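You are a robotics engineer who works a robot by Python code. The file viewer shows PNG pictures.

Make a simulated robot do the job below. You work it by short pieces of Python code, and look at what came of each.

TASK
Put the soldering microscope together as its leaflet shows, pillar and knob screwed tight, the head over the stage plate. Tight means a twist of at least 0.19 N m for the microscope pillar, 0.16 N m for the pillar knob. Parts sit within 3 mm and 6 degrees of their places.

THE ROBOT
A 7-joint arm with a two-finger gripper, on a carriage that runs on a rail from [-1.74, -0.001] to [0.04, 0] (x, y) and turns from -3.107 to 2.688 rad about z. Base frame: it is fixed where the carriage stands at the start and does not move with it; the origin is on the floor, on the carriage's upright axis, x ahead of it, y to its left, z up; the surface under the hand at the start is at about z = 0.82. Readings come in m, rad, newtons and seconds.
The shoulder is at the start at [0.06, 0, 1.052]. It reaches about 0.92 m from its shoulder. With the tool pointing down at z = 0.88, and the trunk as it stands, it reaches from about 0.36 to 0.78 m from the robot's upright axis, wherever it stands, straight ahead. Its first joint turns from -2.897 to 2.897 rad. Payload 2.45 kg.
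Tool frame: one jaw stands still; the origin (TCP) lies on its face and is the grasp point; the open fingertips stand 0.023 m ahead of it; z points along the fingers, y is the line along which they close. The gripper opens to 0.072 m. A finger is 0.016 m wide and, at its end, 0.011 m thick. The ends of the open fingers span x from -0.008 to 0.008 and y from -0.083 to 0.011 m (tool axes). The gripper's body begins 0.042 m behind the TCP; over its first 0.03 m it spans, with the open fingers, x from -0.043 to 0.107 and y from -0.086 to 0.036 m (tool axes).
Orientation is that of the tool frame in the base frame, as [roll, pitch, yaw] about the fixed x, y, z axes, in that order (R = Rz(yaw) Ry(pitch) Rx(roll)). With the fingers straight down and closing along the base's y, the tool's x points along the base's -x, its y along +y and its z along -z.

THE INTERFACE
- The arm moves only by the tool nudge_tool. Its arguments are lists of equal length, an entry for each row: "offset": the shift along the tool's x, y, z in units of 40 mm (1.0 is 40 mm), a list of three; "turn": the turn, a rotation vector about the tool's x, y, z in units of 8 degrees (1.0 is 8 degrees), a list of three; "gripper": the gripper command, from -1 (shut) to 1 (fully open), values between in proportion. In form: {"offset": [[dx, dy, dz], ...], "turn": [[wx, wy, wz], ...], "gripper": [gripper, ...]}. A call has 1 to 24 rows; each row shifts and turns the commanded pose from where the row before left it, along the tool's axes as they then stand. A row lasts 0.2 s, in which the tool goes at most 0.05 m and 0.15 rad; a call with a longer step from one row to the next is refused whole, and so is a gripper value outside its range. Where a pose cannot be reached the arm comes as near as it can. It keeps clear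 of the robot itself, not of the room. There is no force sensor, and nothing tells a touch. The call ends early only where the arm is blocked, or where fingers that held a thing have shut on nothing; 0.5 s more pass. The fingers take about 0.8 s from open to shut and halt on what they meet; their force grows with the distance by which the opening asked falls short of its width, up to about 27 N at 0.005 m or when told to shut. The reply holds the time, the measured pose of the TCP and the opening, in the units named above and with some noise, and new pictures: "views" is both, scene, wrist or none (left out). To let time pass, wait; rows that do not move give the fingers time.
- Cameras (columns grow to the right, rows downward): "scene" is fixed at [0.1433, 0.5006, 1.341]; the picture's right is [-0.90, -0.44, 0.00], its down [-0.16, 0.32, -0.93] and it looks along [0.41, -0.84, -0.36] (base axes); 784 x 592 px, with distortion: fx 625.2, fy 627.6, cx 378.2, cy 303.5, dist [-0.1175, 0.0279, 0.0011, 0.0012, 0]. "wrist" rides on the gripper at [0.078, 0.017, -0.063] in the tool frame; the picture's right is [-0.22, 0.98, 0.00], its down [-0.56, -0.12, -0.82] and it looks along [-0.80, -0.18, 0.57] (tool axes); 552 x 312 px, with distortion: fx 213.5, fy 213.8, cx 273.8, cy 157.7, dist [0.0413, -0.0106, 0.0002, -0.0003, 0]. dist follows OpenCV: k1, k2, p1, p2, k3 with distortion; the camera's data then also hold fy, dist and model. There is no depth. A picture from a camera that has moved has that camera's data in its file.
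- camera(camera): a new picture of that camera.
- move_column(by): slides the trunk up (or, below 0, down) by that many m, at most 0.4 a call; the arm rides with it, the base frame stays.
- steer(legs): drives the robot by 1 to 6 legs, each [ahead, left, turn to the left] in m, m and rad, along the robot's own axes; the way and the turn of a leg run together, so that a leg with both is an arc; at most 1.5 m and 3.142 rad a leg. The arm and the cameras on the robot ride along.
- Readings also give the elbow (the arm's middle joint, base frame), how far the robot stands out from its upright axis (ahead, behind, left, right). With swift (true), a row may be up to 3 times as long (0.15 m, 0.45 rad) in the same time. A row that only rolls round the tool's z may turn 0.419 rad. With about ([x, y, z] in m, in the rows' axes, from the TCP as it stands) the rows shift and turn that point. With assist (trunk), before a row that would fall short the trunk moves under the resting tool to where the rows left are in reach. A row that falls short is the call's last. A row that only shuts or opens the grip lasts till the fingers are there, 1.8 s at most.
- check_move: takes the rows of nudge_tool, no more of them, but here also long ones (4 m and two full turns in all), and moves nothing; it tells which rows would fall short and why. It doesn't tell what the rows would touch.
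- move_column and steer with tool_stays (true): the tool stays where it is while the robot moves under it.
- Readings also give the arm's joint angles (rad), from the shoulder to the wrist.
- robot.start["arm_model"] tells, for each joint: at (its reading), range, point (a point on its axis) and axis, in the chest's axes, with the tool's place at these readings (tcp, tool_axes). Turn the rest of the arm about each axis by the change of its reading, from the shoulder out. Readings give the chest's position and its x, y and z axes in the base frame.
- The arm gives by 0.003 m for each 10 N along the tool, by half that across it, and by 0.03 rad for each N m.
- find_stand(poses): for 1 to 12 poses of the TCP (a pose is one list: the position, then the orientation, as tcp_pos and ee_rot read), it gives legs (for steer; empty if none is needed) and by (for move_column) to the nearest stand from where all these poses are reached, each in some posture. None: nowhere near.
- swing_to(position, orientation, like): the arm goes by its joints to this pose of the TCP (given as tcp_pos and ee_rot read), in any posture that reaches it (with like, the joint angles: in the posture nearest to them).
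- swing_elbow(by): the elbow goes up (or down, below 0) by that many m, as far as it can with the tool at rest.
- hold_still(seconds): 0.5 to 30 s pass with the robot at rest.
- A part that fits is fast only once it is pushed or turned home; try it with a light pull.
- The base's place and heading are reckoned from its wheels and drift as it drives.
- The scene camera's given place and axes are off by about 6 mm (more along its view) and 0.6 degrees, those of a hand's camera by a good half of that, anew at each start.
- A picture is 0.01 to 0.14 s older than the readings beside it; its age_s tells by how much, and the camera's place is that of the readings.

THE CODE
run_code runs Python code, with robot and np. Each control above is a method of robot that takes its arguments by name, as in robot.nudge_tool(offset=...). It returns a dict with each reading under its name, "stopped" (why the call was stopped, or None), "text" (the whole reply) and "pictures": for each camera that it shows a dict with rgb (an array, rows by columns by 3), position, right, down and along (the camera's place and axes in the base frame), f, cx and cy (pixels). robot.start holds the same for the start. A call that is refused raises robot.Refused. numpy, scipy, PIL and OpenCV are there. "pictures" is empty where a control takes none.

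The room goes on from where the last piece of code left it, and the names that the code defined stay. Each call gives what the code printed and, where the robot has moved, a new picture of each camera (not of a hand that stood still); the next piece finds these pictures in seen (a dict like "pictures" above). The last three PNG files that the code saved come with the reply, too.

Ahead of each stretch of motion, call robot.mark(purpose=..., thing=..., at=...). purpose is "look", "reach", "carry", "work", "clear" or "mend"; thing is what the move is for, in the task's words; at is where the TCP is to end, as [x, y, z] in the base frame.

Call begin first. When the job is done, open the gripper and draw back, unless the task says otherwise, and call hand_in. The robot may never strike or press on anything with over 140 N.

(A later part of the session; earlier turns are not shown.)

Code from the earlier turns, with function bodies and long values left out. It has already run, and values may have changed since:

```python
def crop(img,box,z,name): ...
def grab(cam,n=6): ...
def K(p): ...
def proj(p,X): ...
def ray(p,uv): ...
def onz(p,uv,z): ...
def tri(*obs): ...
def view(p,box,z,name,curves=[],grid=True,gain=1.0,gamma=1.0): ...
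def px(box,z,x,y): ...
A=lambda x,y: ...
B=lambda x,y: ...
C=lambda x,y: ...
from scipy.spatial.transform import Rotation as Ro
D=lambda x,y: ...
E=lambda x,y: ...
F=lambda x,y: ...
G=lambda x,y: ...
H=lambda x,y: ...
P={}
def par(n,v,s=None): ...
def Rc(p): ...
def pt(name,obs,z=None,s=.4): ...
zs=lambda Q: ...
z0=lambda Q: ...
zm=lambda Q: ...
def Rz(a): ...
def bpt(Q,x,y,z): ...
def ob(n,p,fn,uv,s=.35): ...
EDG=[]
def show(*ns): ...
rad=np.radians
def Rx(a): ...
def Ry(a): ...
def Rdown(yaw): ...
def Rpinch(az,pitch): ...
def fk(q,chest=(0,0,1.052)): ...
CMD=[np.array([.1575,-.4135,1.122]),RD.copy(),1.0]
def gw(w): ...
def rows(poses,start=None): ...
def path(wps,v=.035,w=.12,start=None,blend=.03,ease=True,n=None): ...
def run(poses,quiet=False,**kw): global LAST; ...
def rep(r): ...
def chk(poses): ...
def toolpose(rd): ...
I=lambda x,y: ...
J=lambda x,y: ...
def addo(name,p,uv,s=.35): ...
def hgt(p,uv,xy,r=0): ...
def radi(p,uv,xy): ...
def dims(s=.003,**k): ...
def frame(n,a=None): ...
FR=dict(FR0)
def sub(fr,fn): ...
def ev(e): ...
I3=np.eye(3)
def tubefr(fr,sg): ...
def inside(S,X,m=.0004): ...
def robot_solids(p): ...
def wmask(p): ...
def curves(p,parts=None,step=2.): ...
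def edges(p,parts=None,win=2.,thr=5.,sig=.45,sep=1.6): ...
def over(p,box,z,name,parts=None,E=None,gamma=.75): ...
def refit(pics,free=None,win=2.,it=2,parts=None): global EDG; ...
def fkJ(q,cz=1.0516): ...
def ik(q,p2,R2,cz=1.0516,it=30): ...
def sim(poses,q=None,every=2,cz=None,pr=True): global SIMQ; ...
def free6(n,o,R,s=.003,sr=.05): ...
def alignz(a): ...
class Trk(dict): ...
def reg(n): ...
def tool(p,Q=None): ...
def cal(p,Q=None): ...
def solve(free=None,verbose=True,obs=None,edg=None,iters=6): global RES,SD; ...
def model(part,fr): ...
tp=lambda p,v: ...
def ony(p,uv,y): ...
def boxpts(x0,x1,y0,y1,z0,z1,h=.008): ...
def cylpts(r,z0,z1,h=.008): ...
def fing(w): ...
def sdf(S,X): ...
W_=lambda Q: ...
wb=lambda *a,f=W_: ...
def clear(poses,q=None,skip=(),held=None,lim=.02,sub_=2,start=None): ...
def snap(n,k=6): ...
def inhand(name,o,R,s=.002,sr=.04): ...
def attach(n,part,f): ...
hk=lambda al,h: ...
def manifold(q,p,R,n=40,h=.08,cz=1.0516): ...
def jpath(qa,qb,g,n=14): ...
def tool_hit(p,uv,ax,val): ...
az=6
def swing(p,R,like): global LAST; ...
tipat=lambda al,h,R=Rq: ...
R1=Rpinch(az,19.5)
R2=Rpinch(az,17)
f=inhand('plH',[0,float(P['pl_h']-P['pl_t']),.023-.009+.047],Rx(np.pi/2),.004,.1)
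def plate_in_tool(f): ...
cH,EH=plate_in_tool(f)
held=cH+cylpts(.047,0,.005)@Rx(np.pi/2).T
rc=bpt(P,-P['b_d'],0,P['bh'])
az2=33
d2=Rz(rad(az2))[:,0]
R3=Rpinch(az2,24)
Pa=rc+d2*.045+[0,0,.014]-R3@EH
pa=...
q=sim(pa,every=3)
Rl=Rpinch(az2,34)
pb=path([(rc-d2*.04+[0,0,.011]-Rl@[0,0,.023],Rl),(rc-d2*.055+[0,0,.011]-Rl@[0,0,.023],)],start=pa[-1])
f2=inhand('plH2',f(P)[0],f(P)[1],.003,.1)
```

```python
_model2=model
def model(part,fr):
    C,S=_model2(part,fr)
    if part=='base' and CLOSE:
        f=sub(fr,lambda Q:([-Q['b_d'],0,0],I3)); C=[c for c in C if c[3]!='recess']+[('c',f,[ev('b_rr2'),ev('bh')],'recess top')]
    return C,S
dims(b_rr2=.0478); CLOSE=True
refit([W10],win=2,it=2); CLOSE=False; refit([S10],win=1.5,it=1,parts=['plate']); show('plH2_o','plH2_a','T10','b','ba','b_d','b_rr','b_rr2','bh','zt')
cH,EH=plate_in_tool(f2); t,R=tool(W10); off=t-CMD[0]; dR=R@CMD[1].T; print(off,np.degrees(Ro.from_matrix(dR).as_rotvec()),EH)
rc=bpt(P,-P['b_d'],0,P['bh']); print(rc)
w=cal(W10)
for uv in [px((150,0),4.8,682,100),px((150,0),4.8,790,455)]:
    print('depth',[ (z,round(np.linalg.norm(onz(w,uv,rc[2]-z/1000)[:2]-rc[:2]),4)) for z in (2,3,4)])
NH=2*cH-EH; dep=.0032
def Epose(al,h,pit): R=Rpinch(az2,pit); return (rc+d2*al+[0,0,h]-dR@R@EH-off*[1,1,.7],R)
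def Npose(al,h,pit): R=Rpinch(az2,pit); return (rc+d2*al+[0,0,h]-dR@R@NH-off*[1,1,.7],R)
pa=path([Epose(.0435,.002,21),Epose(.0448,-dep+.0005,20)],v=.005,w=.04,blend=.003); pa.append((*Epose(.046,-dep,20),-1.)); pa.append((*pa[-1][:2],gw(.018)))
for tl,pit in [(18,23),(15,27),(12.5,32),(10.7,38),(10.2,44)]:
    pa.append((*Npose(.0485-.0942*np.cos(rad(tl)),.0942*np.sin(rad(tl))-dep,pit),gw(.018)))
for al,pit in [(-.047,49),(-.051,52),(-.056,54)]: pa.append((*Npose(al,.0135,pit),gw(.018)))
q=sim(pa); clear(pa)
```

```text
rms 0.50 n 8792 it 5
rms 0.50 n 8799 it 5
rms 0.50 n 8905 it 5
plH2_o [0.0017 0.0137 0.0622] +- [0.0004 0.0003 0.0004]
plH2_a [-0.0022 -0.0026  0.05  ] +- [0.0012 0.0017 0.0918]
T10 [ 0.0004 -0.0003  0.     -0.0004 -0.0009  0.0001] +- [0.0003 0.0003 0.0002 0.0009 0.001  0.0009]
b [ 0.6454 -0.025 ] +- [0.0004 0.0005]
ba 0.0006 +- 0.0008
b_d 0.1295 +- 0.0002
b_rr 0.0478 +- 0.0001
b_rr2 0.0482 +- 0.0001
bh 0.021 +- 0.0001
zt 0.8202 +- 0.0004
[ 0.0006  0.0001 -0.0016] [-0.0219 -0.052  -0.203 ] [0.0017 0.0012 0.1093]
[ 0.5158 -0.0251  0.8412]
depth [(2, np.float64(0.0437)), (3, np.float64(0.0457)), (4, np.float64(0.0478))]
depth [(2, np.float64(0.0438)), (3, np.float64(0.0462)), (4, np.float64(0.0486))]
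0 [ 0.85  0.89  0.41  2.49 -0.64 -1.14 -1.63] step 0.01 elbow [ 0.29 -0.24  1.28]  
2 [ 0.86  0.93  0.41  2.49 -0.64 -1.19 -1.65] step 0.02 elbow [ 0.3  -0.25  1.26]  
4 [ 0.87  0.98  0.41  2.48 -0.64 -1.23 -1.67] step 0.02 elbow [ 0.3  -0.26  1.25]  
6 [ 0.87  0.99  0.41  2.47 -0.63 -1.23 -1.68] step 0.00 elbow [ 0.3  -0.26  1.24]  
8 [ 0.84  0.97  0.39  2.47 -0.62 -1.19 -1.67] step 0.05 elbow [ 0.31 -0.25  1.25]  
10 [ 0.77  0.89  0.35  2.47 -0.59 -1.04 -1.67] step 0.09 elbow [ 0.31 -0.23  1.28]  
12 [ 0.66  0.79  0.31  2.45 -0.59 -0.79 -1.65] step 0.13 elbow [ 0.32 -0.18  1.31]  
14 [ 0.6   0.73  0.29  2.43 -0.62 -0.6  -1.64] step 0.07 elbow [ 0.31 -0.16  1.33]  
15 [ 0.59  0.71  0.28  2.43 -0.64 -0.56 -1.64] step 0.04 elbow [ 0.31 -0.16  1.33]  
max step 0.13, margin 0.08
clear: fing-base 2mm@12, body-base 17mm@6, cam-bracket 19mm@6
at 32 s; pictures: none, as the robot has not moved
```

```python
EH[0]=NH[0]=.001; dep=.0037
pa=path([Epose(.0435,.002,21),Epose(.0448,-dep+.0007,20)],v=.006,w=.04,blend=.003); pa.append((*Epose(.046,-dep+.0002,20),-1.)); pa.append((*pa[-1][:2],gw(.018)))
for tl,pit in [(18,23),(15,27),(12.5,32),(11,38),(10.4,44)]:
    pa.append((*Npose(.0485-.0942*np.cos(rad(tl)),.0942*np.sin(rad(tl))-dep,pit),gw(.018)))
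for al,pit in [(-.047,49),(-.051,52),(-.056,54)]: pa.append((*Npose(al,.0135,pit),gw(.018)))
robot.mark(purpose='carry',thing='stage plate',at=pa[-1][0].tolist())
run(pa); FR['plate']=free6('plB',rc-[0,0,dep+float(P['pl_h']-P['pl_t'])],I3); snap(11)
over(W11,(100,0,450,200),4.2,'a.png'); over(S11,(230,420,400,540),8,'b.png')
```

```text
t 35.7 cmd [ 0.461  -0.0592  0.8688] meas-cmd mm [-0.3 -0.  -0.7] rot deg [ 0.18  0.03 -0.12] open 0.0181 q [0.593, 0.716, 0.278, 2.431, -0.648, -0.559, -1.623] elbow [0.3095, -0.1577, 1.3354] chest z 1.0515
fk-cmd mm [ 0.1  1.4 -0.1] cam resid world mm [-1.4 -0.4 -0.4]
at 36 s; pictures: scene, wrist, a.png, b.png
```

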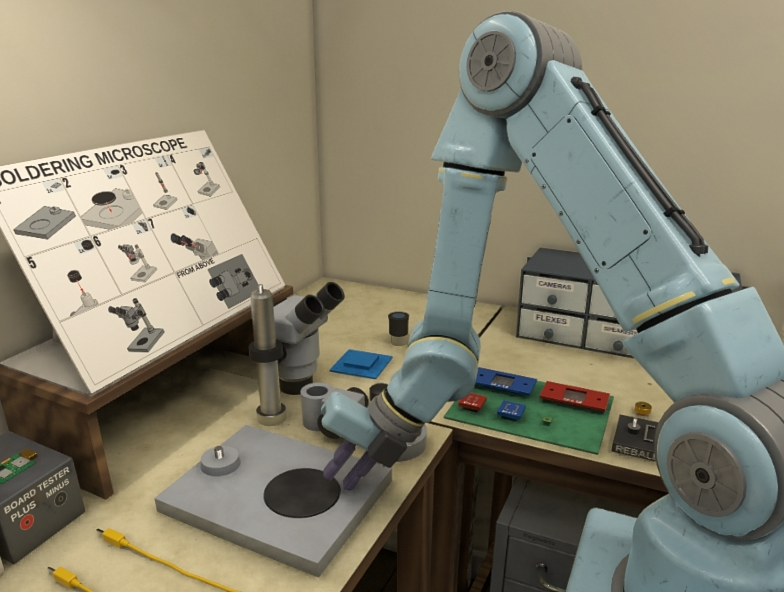

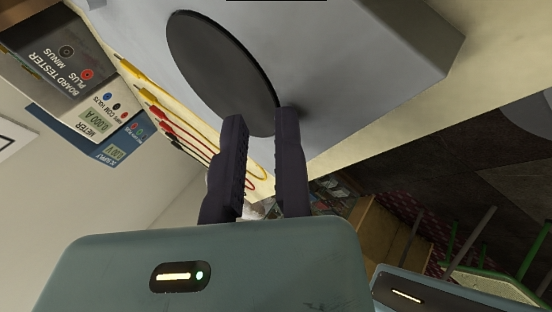

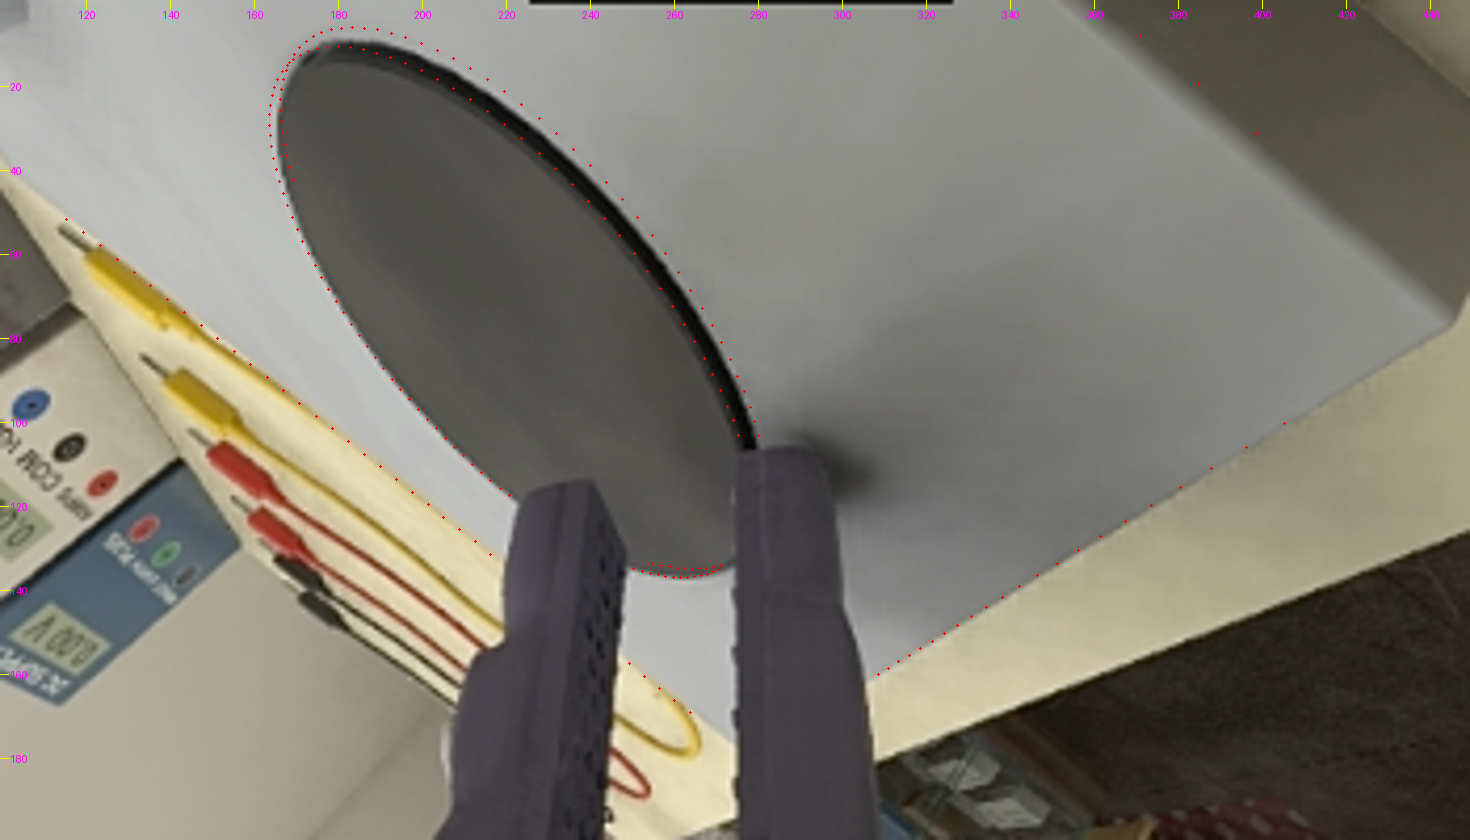

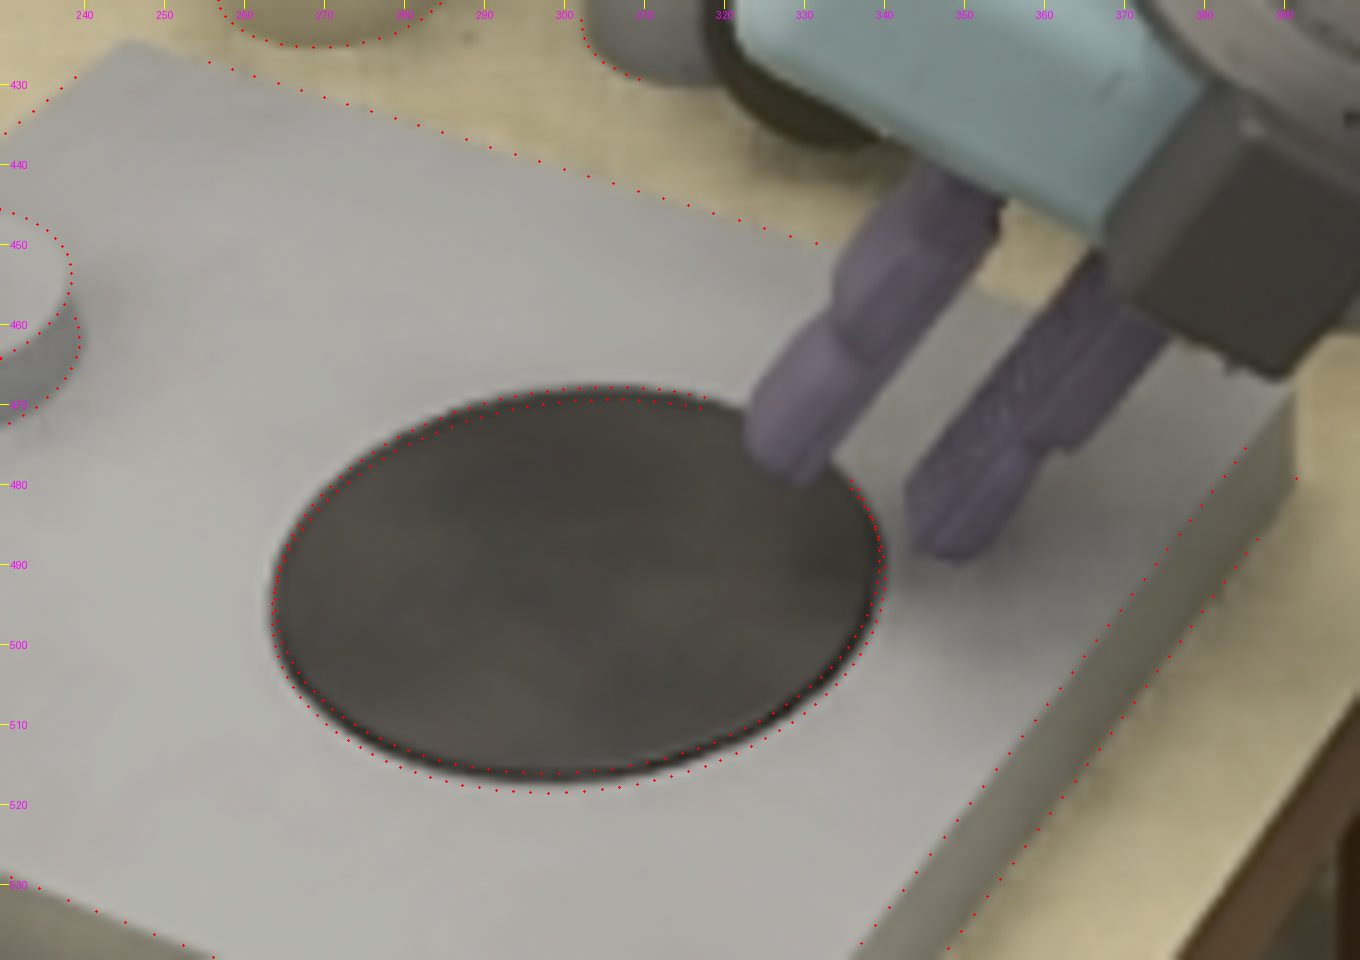

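```python
_model3=model
def model(part,fr):
    C,S=_model3(part,fr)
    if part=='base': C=[c for c in C if not c[3].startswith('recess')]
    if part=='plate': C=[c for c in C if c[3].endswith('pl_r pl_h')]
    return C,S
refit([W11],win=2,it=2); refit([S11],win=1.5,it=1,parts=['plate']); show('plB_o','plB_a','T11'); rc=bpt(P,-P['b_d'],0,P['bh']); print('plate top rel. base top',P['plB_o']+[0,0,P['pl_h']]-rc)
show('pi','p_r','p_h','p_c1','p_hf','p_rf','b_hb','hstud','b_rs')
zt=float(P['zt']); ztop=rc[2]+.0016; Rz_=Rpinch(az2,90); pr=lambda h:np.r_[rc[:2],ztop+h]-Rz_@[0,-.009,.023]
pa=path([(CMD[0]+[.008,.005,.012],Rpinch(az2,60)),(pr(.012),Rz_),(pr(.003),)],v=.02,w=.1,blend=.006); pa+=[(pr(-.003),Rz_,CMD[2])]*2
yp=125; Rg=Rdown(yp); pg=lambda h,gap:np.r_[P['pi'],zt+h]+Rg@[0,float(P['p_r'])-.001+gap,0]
pb=path([(pr(.07),),([.58,-.11,1.08],None,gw(.05)),(pg(.268,.008),Rg)],start=pa[-1],v=.045,blend=.06)
q=sim(pa+pb); clear(pa+pb)
```

```text
rms 0.50 n 9057 it 5
rms 0.50 n 9066 it 5
rms 0.52 n 9157 it 5
plB_o [ 0.5158 -0.0242  0.8242] +- [0.0003 0.0004 0.0004]
plB_a [-0.0037 -0.0094  0.1792] +- [0.0018 0.0019 0.0324]
T11 [ 0.0003 -0.0009  0.0002 -0.0014 -0.0003  0.0002] +- [0.0003 0.0003 0.0002 0.0009 0.0009 0.001 ]
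plate top rel. base top [0.0001 0.0004 0.001 ]
pi [ 0.6722 -0.1791] +- [0.0003 0.0003]
p_r 0.016 +- 0.0
p_h 0.2053 +- 0.0002
p_c1 0.1255 +- 0.0001
p_hf 0.0165 +- 0.0001
p_rf 0.0228 +- 0.0001
b_hb 0.0339 +- 0.0001
hstud 0.0471 +- 0.0007
b_rs 0.0059 +- 0.0002
0 [ 0.57  0.69  0.29  2.41 -0.68 -0.47 -1.6 ] step 0.09 elbow [ 0.31 -0.15  1.34]  
2 [ 0.52  0.66  0.36  2.31 -0.79 -0.11 -1.56] step 0.17 elbow [ 0.31 -0.13  1.35]  
4 [ 0.5   0.69  0.46  2.19 -0.85  0.26 -1.61] step 0.18 elbow [ 0.32 -0.12  1.34]  
6 [ 0.43  0.74  0.49  2.06 -0.86  0.59 -1.72] step 0.16 elbow [ 0.34 -0.11  1.33]  
8 [ 0.41  0.77  0.46  2.05 -0.88  0.56 -1.69] step 0.01 elbow [ 0.35 -0.11  1.32]  
10 [ 0.44  0.73  0.5   2.05 -0.85  0.61 -1.73] step 0.05 elbow [ 0.34 -0.11  1.33]  
12 [ 0.56  0.62  0.63  1.98 -0.77  0.83 -1.95] step 0.12 elbow [ 0.29 -0.12  1.36]  
14 [ 0.63  0.59  0.68  1.79 -0.74  1.08 -2.2 ] step 0.13 elbow [ 0.28 -0.13  1.37]  
16 [ 0.65  0.62  0.67  1.55 -0.78  1.32 -2.41] step 0.13 elbow [ 0.28 -0.14  1.36]  
18 [ 0.62  0.76  0.62  1.22 -0.88  1.53 -2.64] step 0.17 elbow [ 0.32 -0.16  1.32]  
19 [ 0.6   0.8   0.6   1.12 -0.91  1.6  -2.71] step 0.10 elbow [ 0.33 -0.16  1.31]  
max step 0.18, margin 0.15
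clear: fing-plate -3mm@8, fing-base -1mm@8, fing-table 20mm@8
at 36 s; pictures: none, as the robot has not moved
```

```python
ztop=rc[2]+.001
pa=path([(CMD[0]+[.008,.005,.012],Rpinch(az2,60)),(pr(.012),Rz_),(pr(.003),)],v=.02,w=.1,blend=.006); pa+=[(pr(-.003),Rz_,CMD[2])]*2
robot.mark(purpose='work',thing='stage plate',at=pr(-.003).tolist()); run(pa)
yp=120; Rg=Rdown(yp); pg=lambda h,gap:np.r_[P['pi'],zt+h]+Rg@[0,float(P['p_r'])-.001+gap,0]
pb=path([(pr(.07),),([.58,-.11,1.08],None,gw(.05)),(pg(.262,.008),Rg)],v=.045,blend=.06); sim(pb,pr=False); clear(pb)
robot.mark(purpose='reach',thing='microscope pillar',at=pg(.185,0).tolist()); run(pb); snap(12)
over(W12,(60,0,500,240),3.3,'a.png'); over(S12,(190,200,370,380),6,'b.png')
```

```text
t 37.7 cmd [ 0.5082 -0.0296  0.8622] meas-cmd mm [ 1.6 -0.1  5.2] rot deg [-0.08 -0.09 -0.18] open 0.0175 q [0.403, 0.763, 0.45, 2.049, -0.848, 0.56, -1.709] elbow [0.3501, -0.1064, 1.3195] chest z 1.0518
max step 0.17, margin 0.39
clear: fing-plate 7mm@0, fing-base 8mm@0
t 40.2 cmd [ 0.6522 -0.1906  1.0821] meas-cmd mm [ 0.7 -0.1  0.2] rot deg [0.26 0.11 0.36] open 0.0496 q [0.581, 0.796, 0.553, 1.136, -0.859, 1.567, -2.628] elbow [0.3349, -0.1559, 1.3127] chest z 1.0515
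fk-cmd mm [ 0.2  1.3 -0.6] cam resid world mm [ 1.2 -0.4  0.7]
at 40 s; pictures: scene, wrist, a.png, b.png
```

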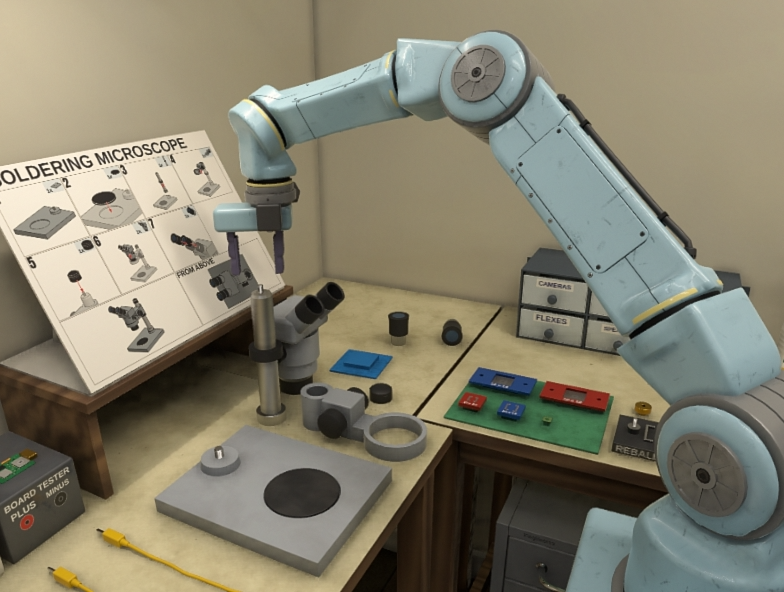

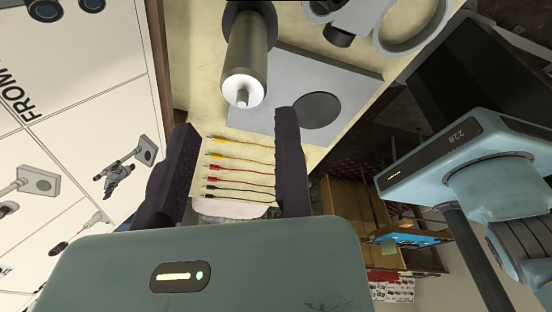

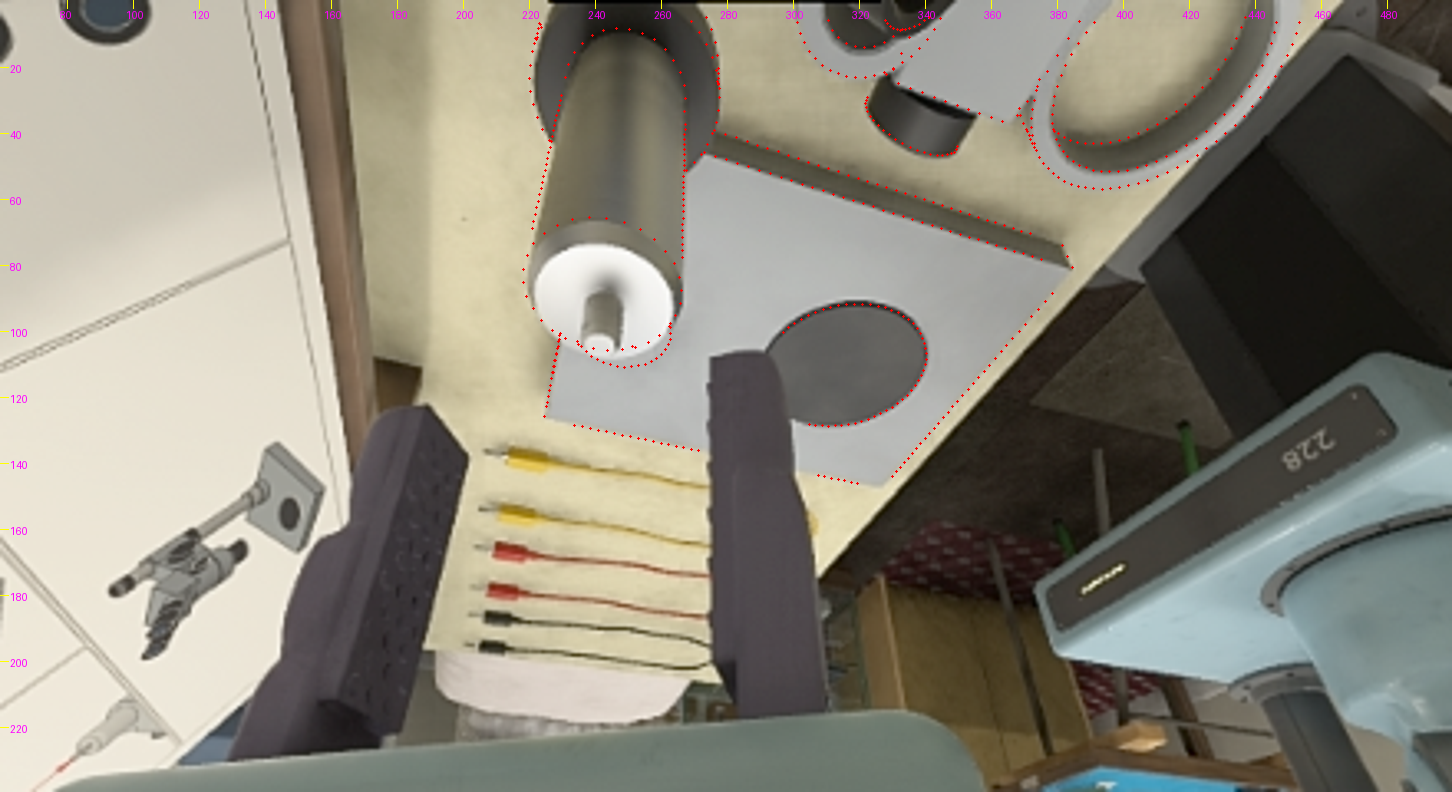

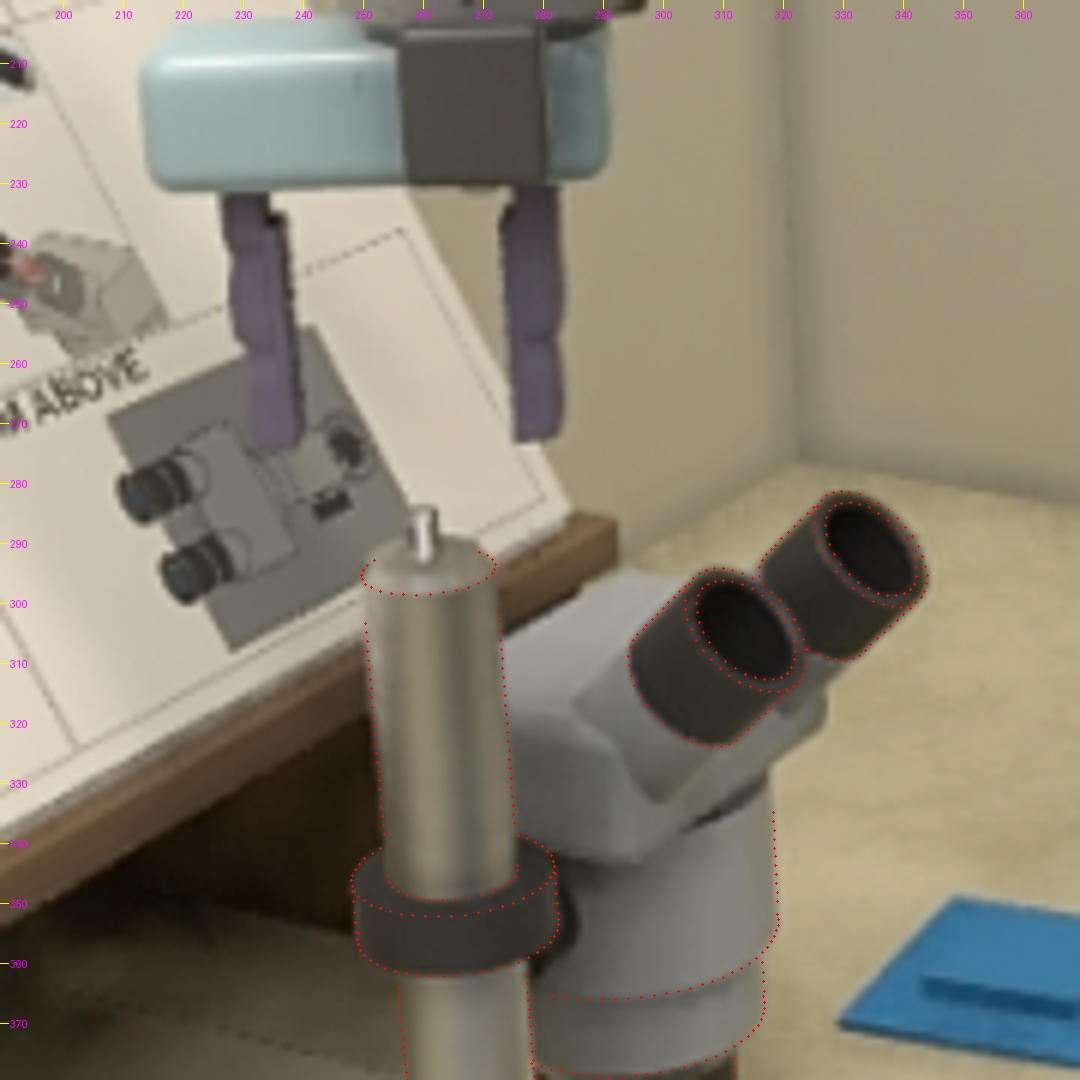

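```python
_model4=model
def model(part,fr):
    C,S=_model4(part,fr)
    if part=='pillar':
        C+=[('c',fr,[ev('p_rt'),ev('p_ht')],'pillar top'),('c',fr,[ev('p_rs'),ev('p_hs')],'pillar studtop'),('s',fr,[ev('p_rs'),ev('p_ht'),ev('p_hs')],'pillar stud')]
        S[-2:]=[('c',fr,[ev(x) for x in ('p_rt','p_h-.001','p_ht',0)]),('c',fr,[ev(x) for x in ('p_rs','p_ht-.001','p_hs',0)])]
    return C,S
dims(p_rt=.0137,p_ht=.2085,p_hs=.2215,p_rs=.0035)
def fing_obs(p,uv,v,s=.5): ob('tip',p,tp(p,v),uv,s); print('finger resid',proj(cal(p),tp(p,v)(P))[0]-uv)
fing_obs(S12,px((190,200),6,514,443),[-.008,.001,.023])
refit([W12],win=3,it=1); refit([W12],win=2,it=2); show('T12','pi','p_r','p_h','p_rt','p_ht','p_hs','p_rs','w_t','w_r','b','zt','s_t','s_r')
t,R=tool(W12); off=t-CMD[0]; dR=R@CMD[1].T; print(off,np.degrees(Ro.from_matrix(dR).as_rotvec()))
over(W12,(200,0,400,150),7,'a.png',E=EDG)
```

```text
finger resid [-0.0922  0.6367]
rms 0.52 n 9634 it 5
rms 0.52 n 9638 it 5
rms 0.52 n 9641 it 5
T12 [ 0.0005 -0.0009  0.0006  0.0009 -0.      0.0003] +- [0.0003 0.0002 0.0002 0.0007 0.0006 0.0007]
pi [ 0.6718 -0.1789] +- [0.0002 0.0003]
p_r 0.016 +- 0.0
p_h 0.2052 +- 0.0002
p_rt 0.0141 +- 0.0001
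p_ht 0.2092 +- 0.0003
p_hs 0.2226 +- 0.0003
p_rs 0.004 +- 0.0001
w_t [-0.001  -0.0023 -0.0088] +- [0.0002 0.0002 0.0002]
w_r [ 0.003  -0.0063 -0.001 ] +- [0.0005 0.0005 0.0005]
b [ 0.645  -0.0246] +- [0.0003 0.0003]
zt 0.8201 +- 0.0002
s_t [-0.0025 -0.0039  0.0032] +- [0.0006 0.0005 0.0007]
s_r [ 0.0131  0.0046 -0.0065] +- [0.0004 0.0006 0.0004]
[ 0.0009 -0.0003  0.0004] [0.2515 0.1624 0.3489]
at 40 s; pictures: a.png
```

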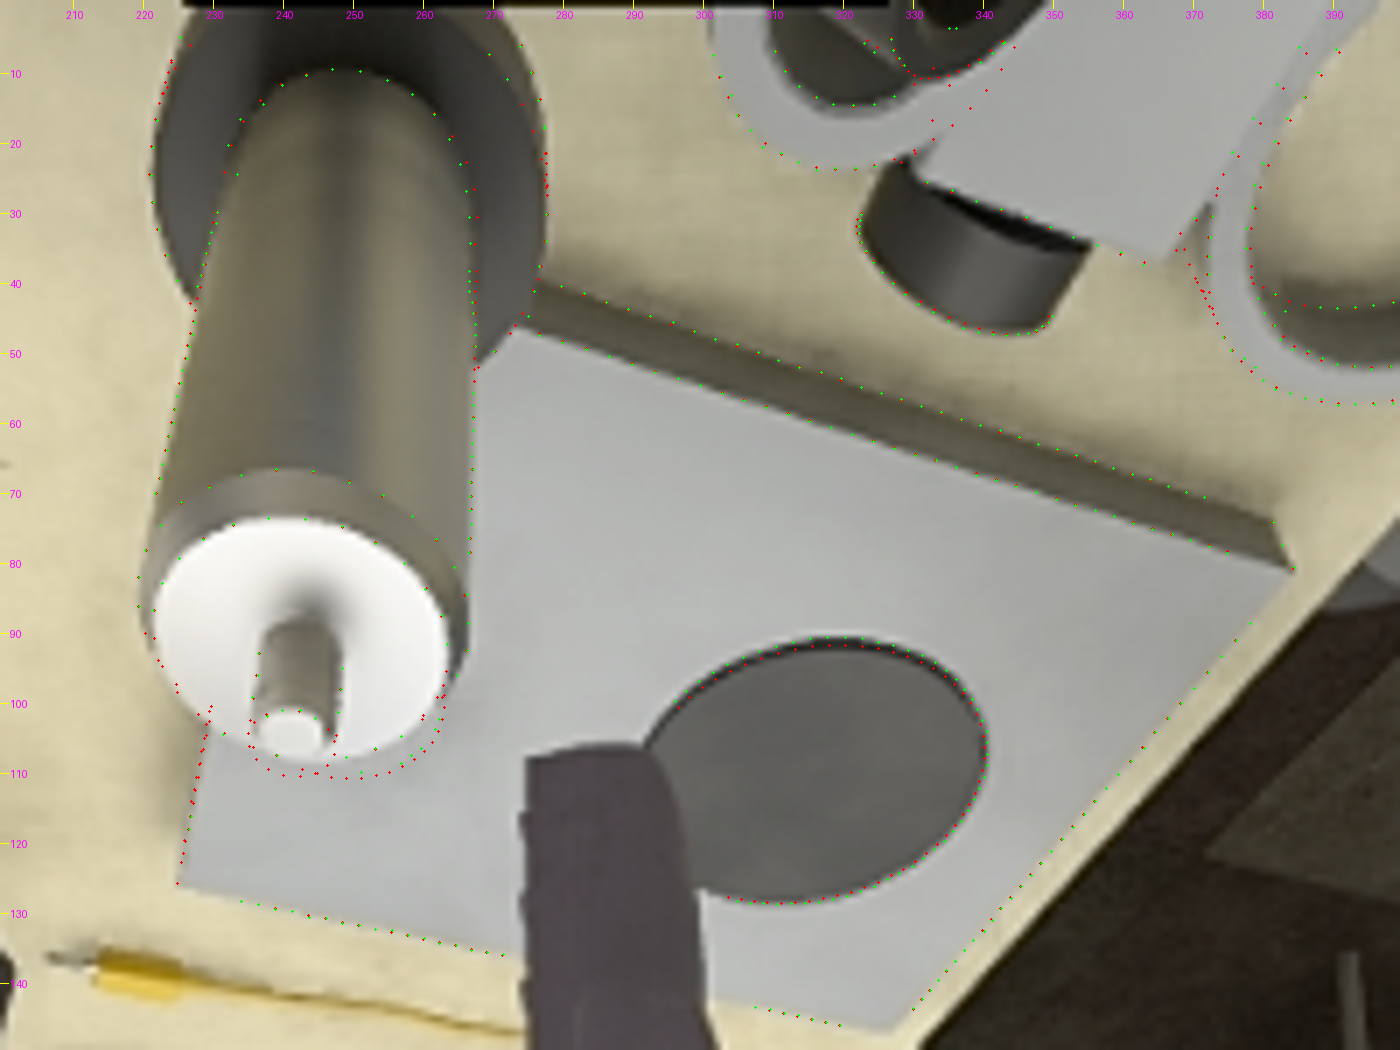

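```python
def errs(p):
    global off,dR
    t,R=tool(p); off=t-p['cmd'][0]; dR=R@p['cmd'][1].T; print('true-cmd mm',(off*1000).round(1),'deg',np.degrees(Ro.from_matrix(dR).as_rotvec()).round(2))
def cm(p,R): return (np.array(p)-off,dR.T@R)
zt=float(P['zt'])
pa=path([cm(pg(.196,.005),Rg),cm(pg(.19,.0003),Rg)],v=.022,blend=.004); pa[-1]=(*pa[-1][:2],gw(.042)); pa.append((*pa[-1][:2],-1.)); clear(pa[:-1])
run(pa); o,R=FR['pillar'](P); snap(13); t,Rt=tool(W13); f=inhand('piH',Rt.T@(o-t),Rt.T@R); attach(13,'pillar',f); FR['pillar']=None
refit([W13],win=2.5,it=2); refit([S13],win=1.5,it=1,parts=['pillar']); errs(W13); print(f(P)); print(S13['fr']['pillar'](P))
over(W13,(150,0,400,240),5,'a.png',E=EDG); over(S13,(210,240,330,440),6,'b.png',E=EDG)
```

```text
clear: fing-pillar -0mm@4, body-pillar 9mm@4
t 42.2 cmd [ 0.6577 -0.1863  1.0098] meas-cmd mm [-0.1 -0.4  0.1] rot deg [-0.01  0.05  0.13] open 0.0317 q [0.578, 0.864, 0.543, 1.237, -0.836, 1.363, -2.489] elbow [0.3459, -0.162, 1.2894] chest z 1.0515
fk-cmd mm [0.4 1.2 0.1] cam resid world mm [-1.   0.6 -1. ]
rms 0.54 n 10287 it 5
rms 0.55 n 10321 it 5
rms 0.55 n 10523 it 5
true-cmd mm [ 0.6 -0.1  0. ] deg [-0.09  0.05  0.03]
(array([-0.0006, -0.0156,  0.1898]), array([[ 0.4875, -0.8731,  0.0043],
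       [-0.8731, -0.4875,  0.0009],
       [ 0.0013, -0.0043, -1.    ]]))
(array([ 0.6719, -0.1793,  0.82  ]), array([[ 1.    , -0.0087, -0.0006],
       [ 0.0087,  1.    ,  0.0018],
       [ 0.0005, -0.0018,  1.    ]]))
at 42 s; pictures: scene, wrist, a.png, b.png
```

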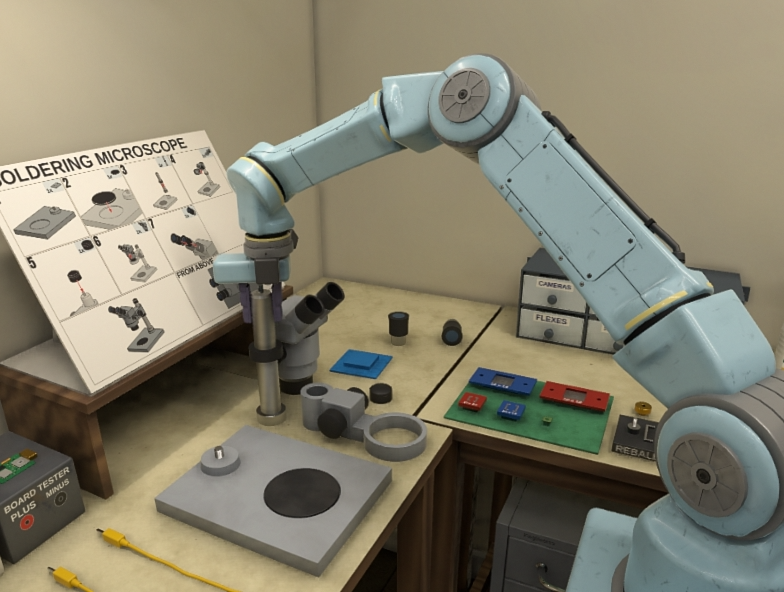

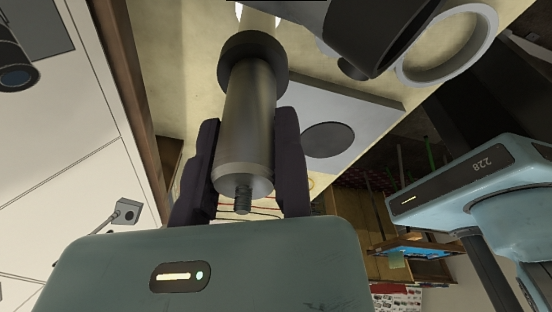

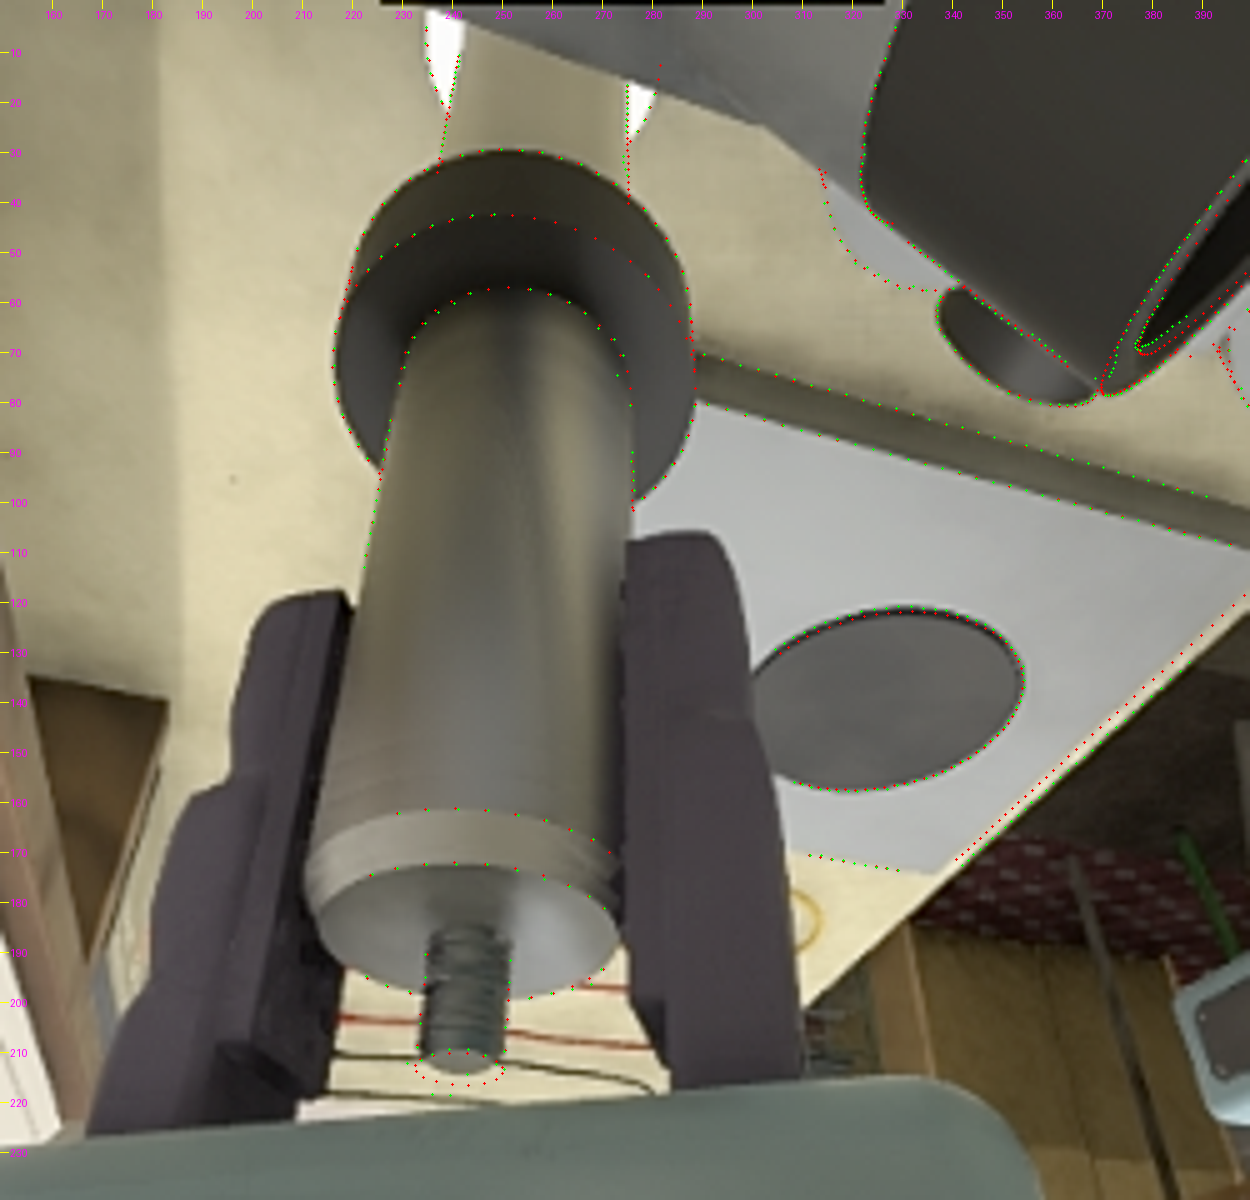

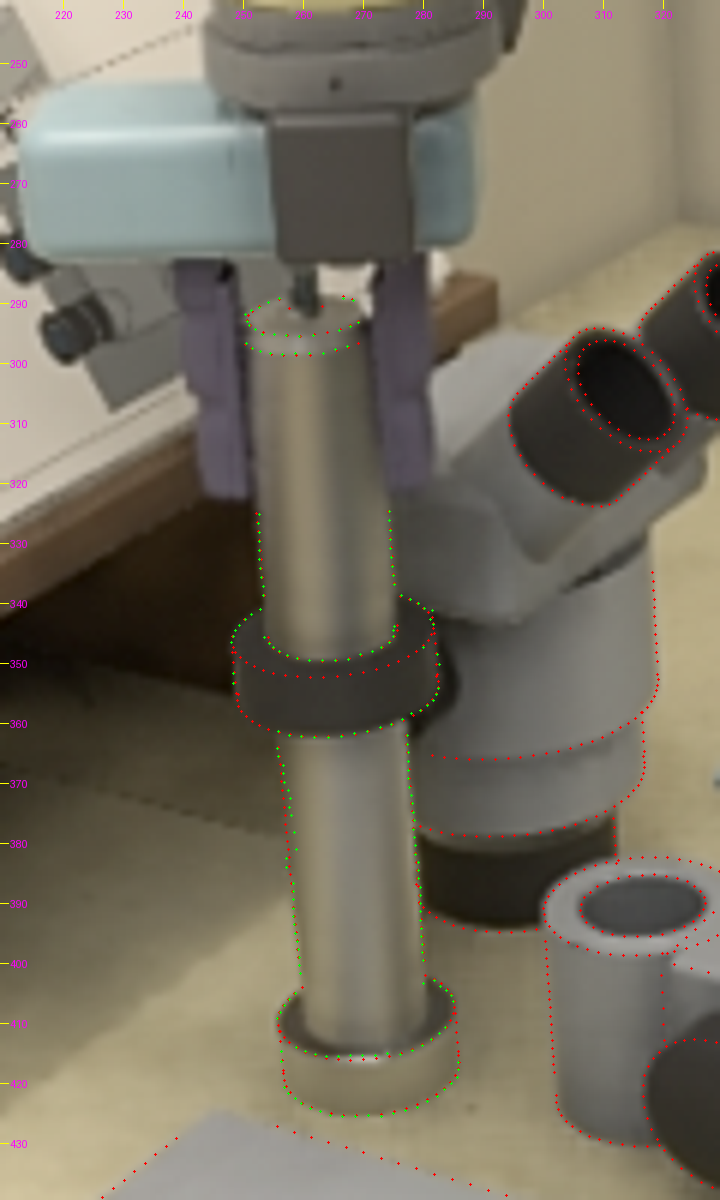

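```python
def prune(thr=.8):
    global EDG
    n=len(EDG); EDG=[e for e in EDG if np.median(np.abs(((proj(cal(e[1]),e[2](P))-e[3])*e[4]).sum(1)))<thr]; return n-len(EDG)
print(prune()); solve()
oh,Rh=f(P); held=oh+np.r_[cylpts(.023,0,.017),cylpts(.025,.108,.126)]@Rh.T
def place(oh,Rh,X,yaw,axis=(0,0,1.)):
    """true tool pose that puts the held part's origin at X with its axis along axis"""
    R=Rdown(yaw) if np.isscalar(yaw) else yaw; R=Ro.align_vectors([np.array(axis,float)],[R@Rh[:,2]])[0].as_matrix()@R; return np.array(X)-R@oh,R
zt=float(P['zt']); st=lambda h:np.r_[P['b'],P['zt']+h]
tg=cm(*place(oh,Rh,st(.054),140))
pa=path([(CMD[0]+[0,.005,.05],),(tg[0]+[0,-.02,.012],tg[1]),tg],v=.03,blend=.03); sim(pa,every=20); clear(pa,held=held)
robot.mark(purpose='carry',thing='microscope pillar',at=(tg[0]-[0,0,.015]).tolist()); run(pa)
snap(14); f=inhand('piH2',oh,Rh); attach(14,'pillar',f)
refit([W14],win=2.5,it=2); refit([S14],win=1.5,it=1,parts=['pillar','base']); prune(); solve(); errs(W14); print(f(P)); print(S14['fr']['pillar'](P)); show('b','piH2_o','hstud','b_hb')
over(W14,(150,0,400,150),5.5,'a.png',E=EDG); over(S14,(170,400,270,490),10,'b.png',E=EDG)
```

```text
15
rms 0.52 n 10383 it 5
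0 [ 0.58  0.85  0.55  1.22 -0.84  1.4  -2.51] step 0.03 elbow [ 0.34 -0.16  1.3 ]  
7 [ 0.45  0.71  0.66  1.42 -0.84  1.38 -2.56] step 0.04 elbow [ 0.33 -0.1   1.34]  
max step 0.06, margin 0.39
clear: held-base 7mm@7, held-table 7mm@0
t 44.3 cmd [ 0.6342 -0.0361  1.0639] meas-cmd mm [ 0.1 -0.7 -0.5] rot deg [-0.05 -0.03 -0.14] open 0.0317 q [0.442, 0.702, 0.644, 1.422, -0.826, 1.367, -2.562] elbow [0.3286, -0.0992, 1.3417] chest z 1.0514
fk-cmd mm [-0.3  0.4 -0.9] cam resid world mm [0.7 0.7 0.9]
rms 0.52 n 10721 it 5
rms 0.53 n 10717 it 5
rms 0.53 n 11230 it 5
rms 0.50 n 11118 it 5
true-cmd mm [ 0.1  0.1 -0.6] deg [-0.05 -0.05 -0.08]
(array([-0.0005, -0.0157,  0.1895]), array([[ 0.4186, -0.9082,  0.0063],
       [-0.9082, -0.4186,  0.0021],
       [ 0.0008, -0.0066, -1.    ]]))
(array([ 0.6448, -0.0241,  0.8737]), array([[ 0.9052, -0.425 , -0.0011],
       [ 0.425 ,  0.9052, -0.0029],
       [ 0.0022,  0.0022,  1.    ]]))
b [ 0.645  -0.0246] +- [0.0002 0.0002]
piH2_o [-0.0005 -0.0157  0.1895] +- [0.0003 0.0002 0.0003]
hstud 0.0471 +- 0.0007
b_hb 0.0338 +- 0.0001
at 44 s; pictures: scene, wrist, a.png, b.png
```

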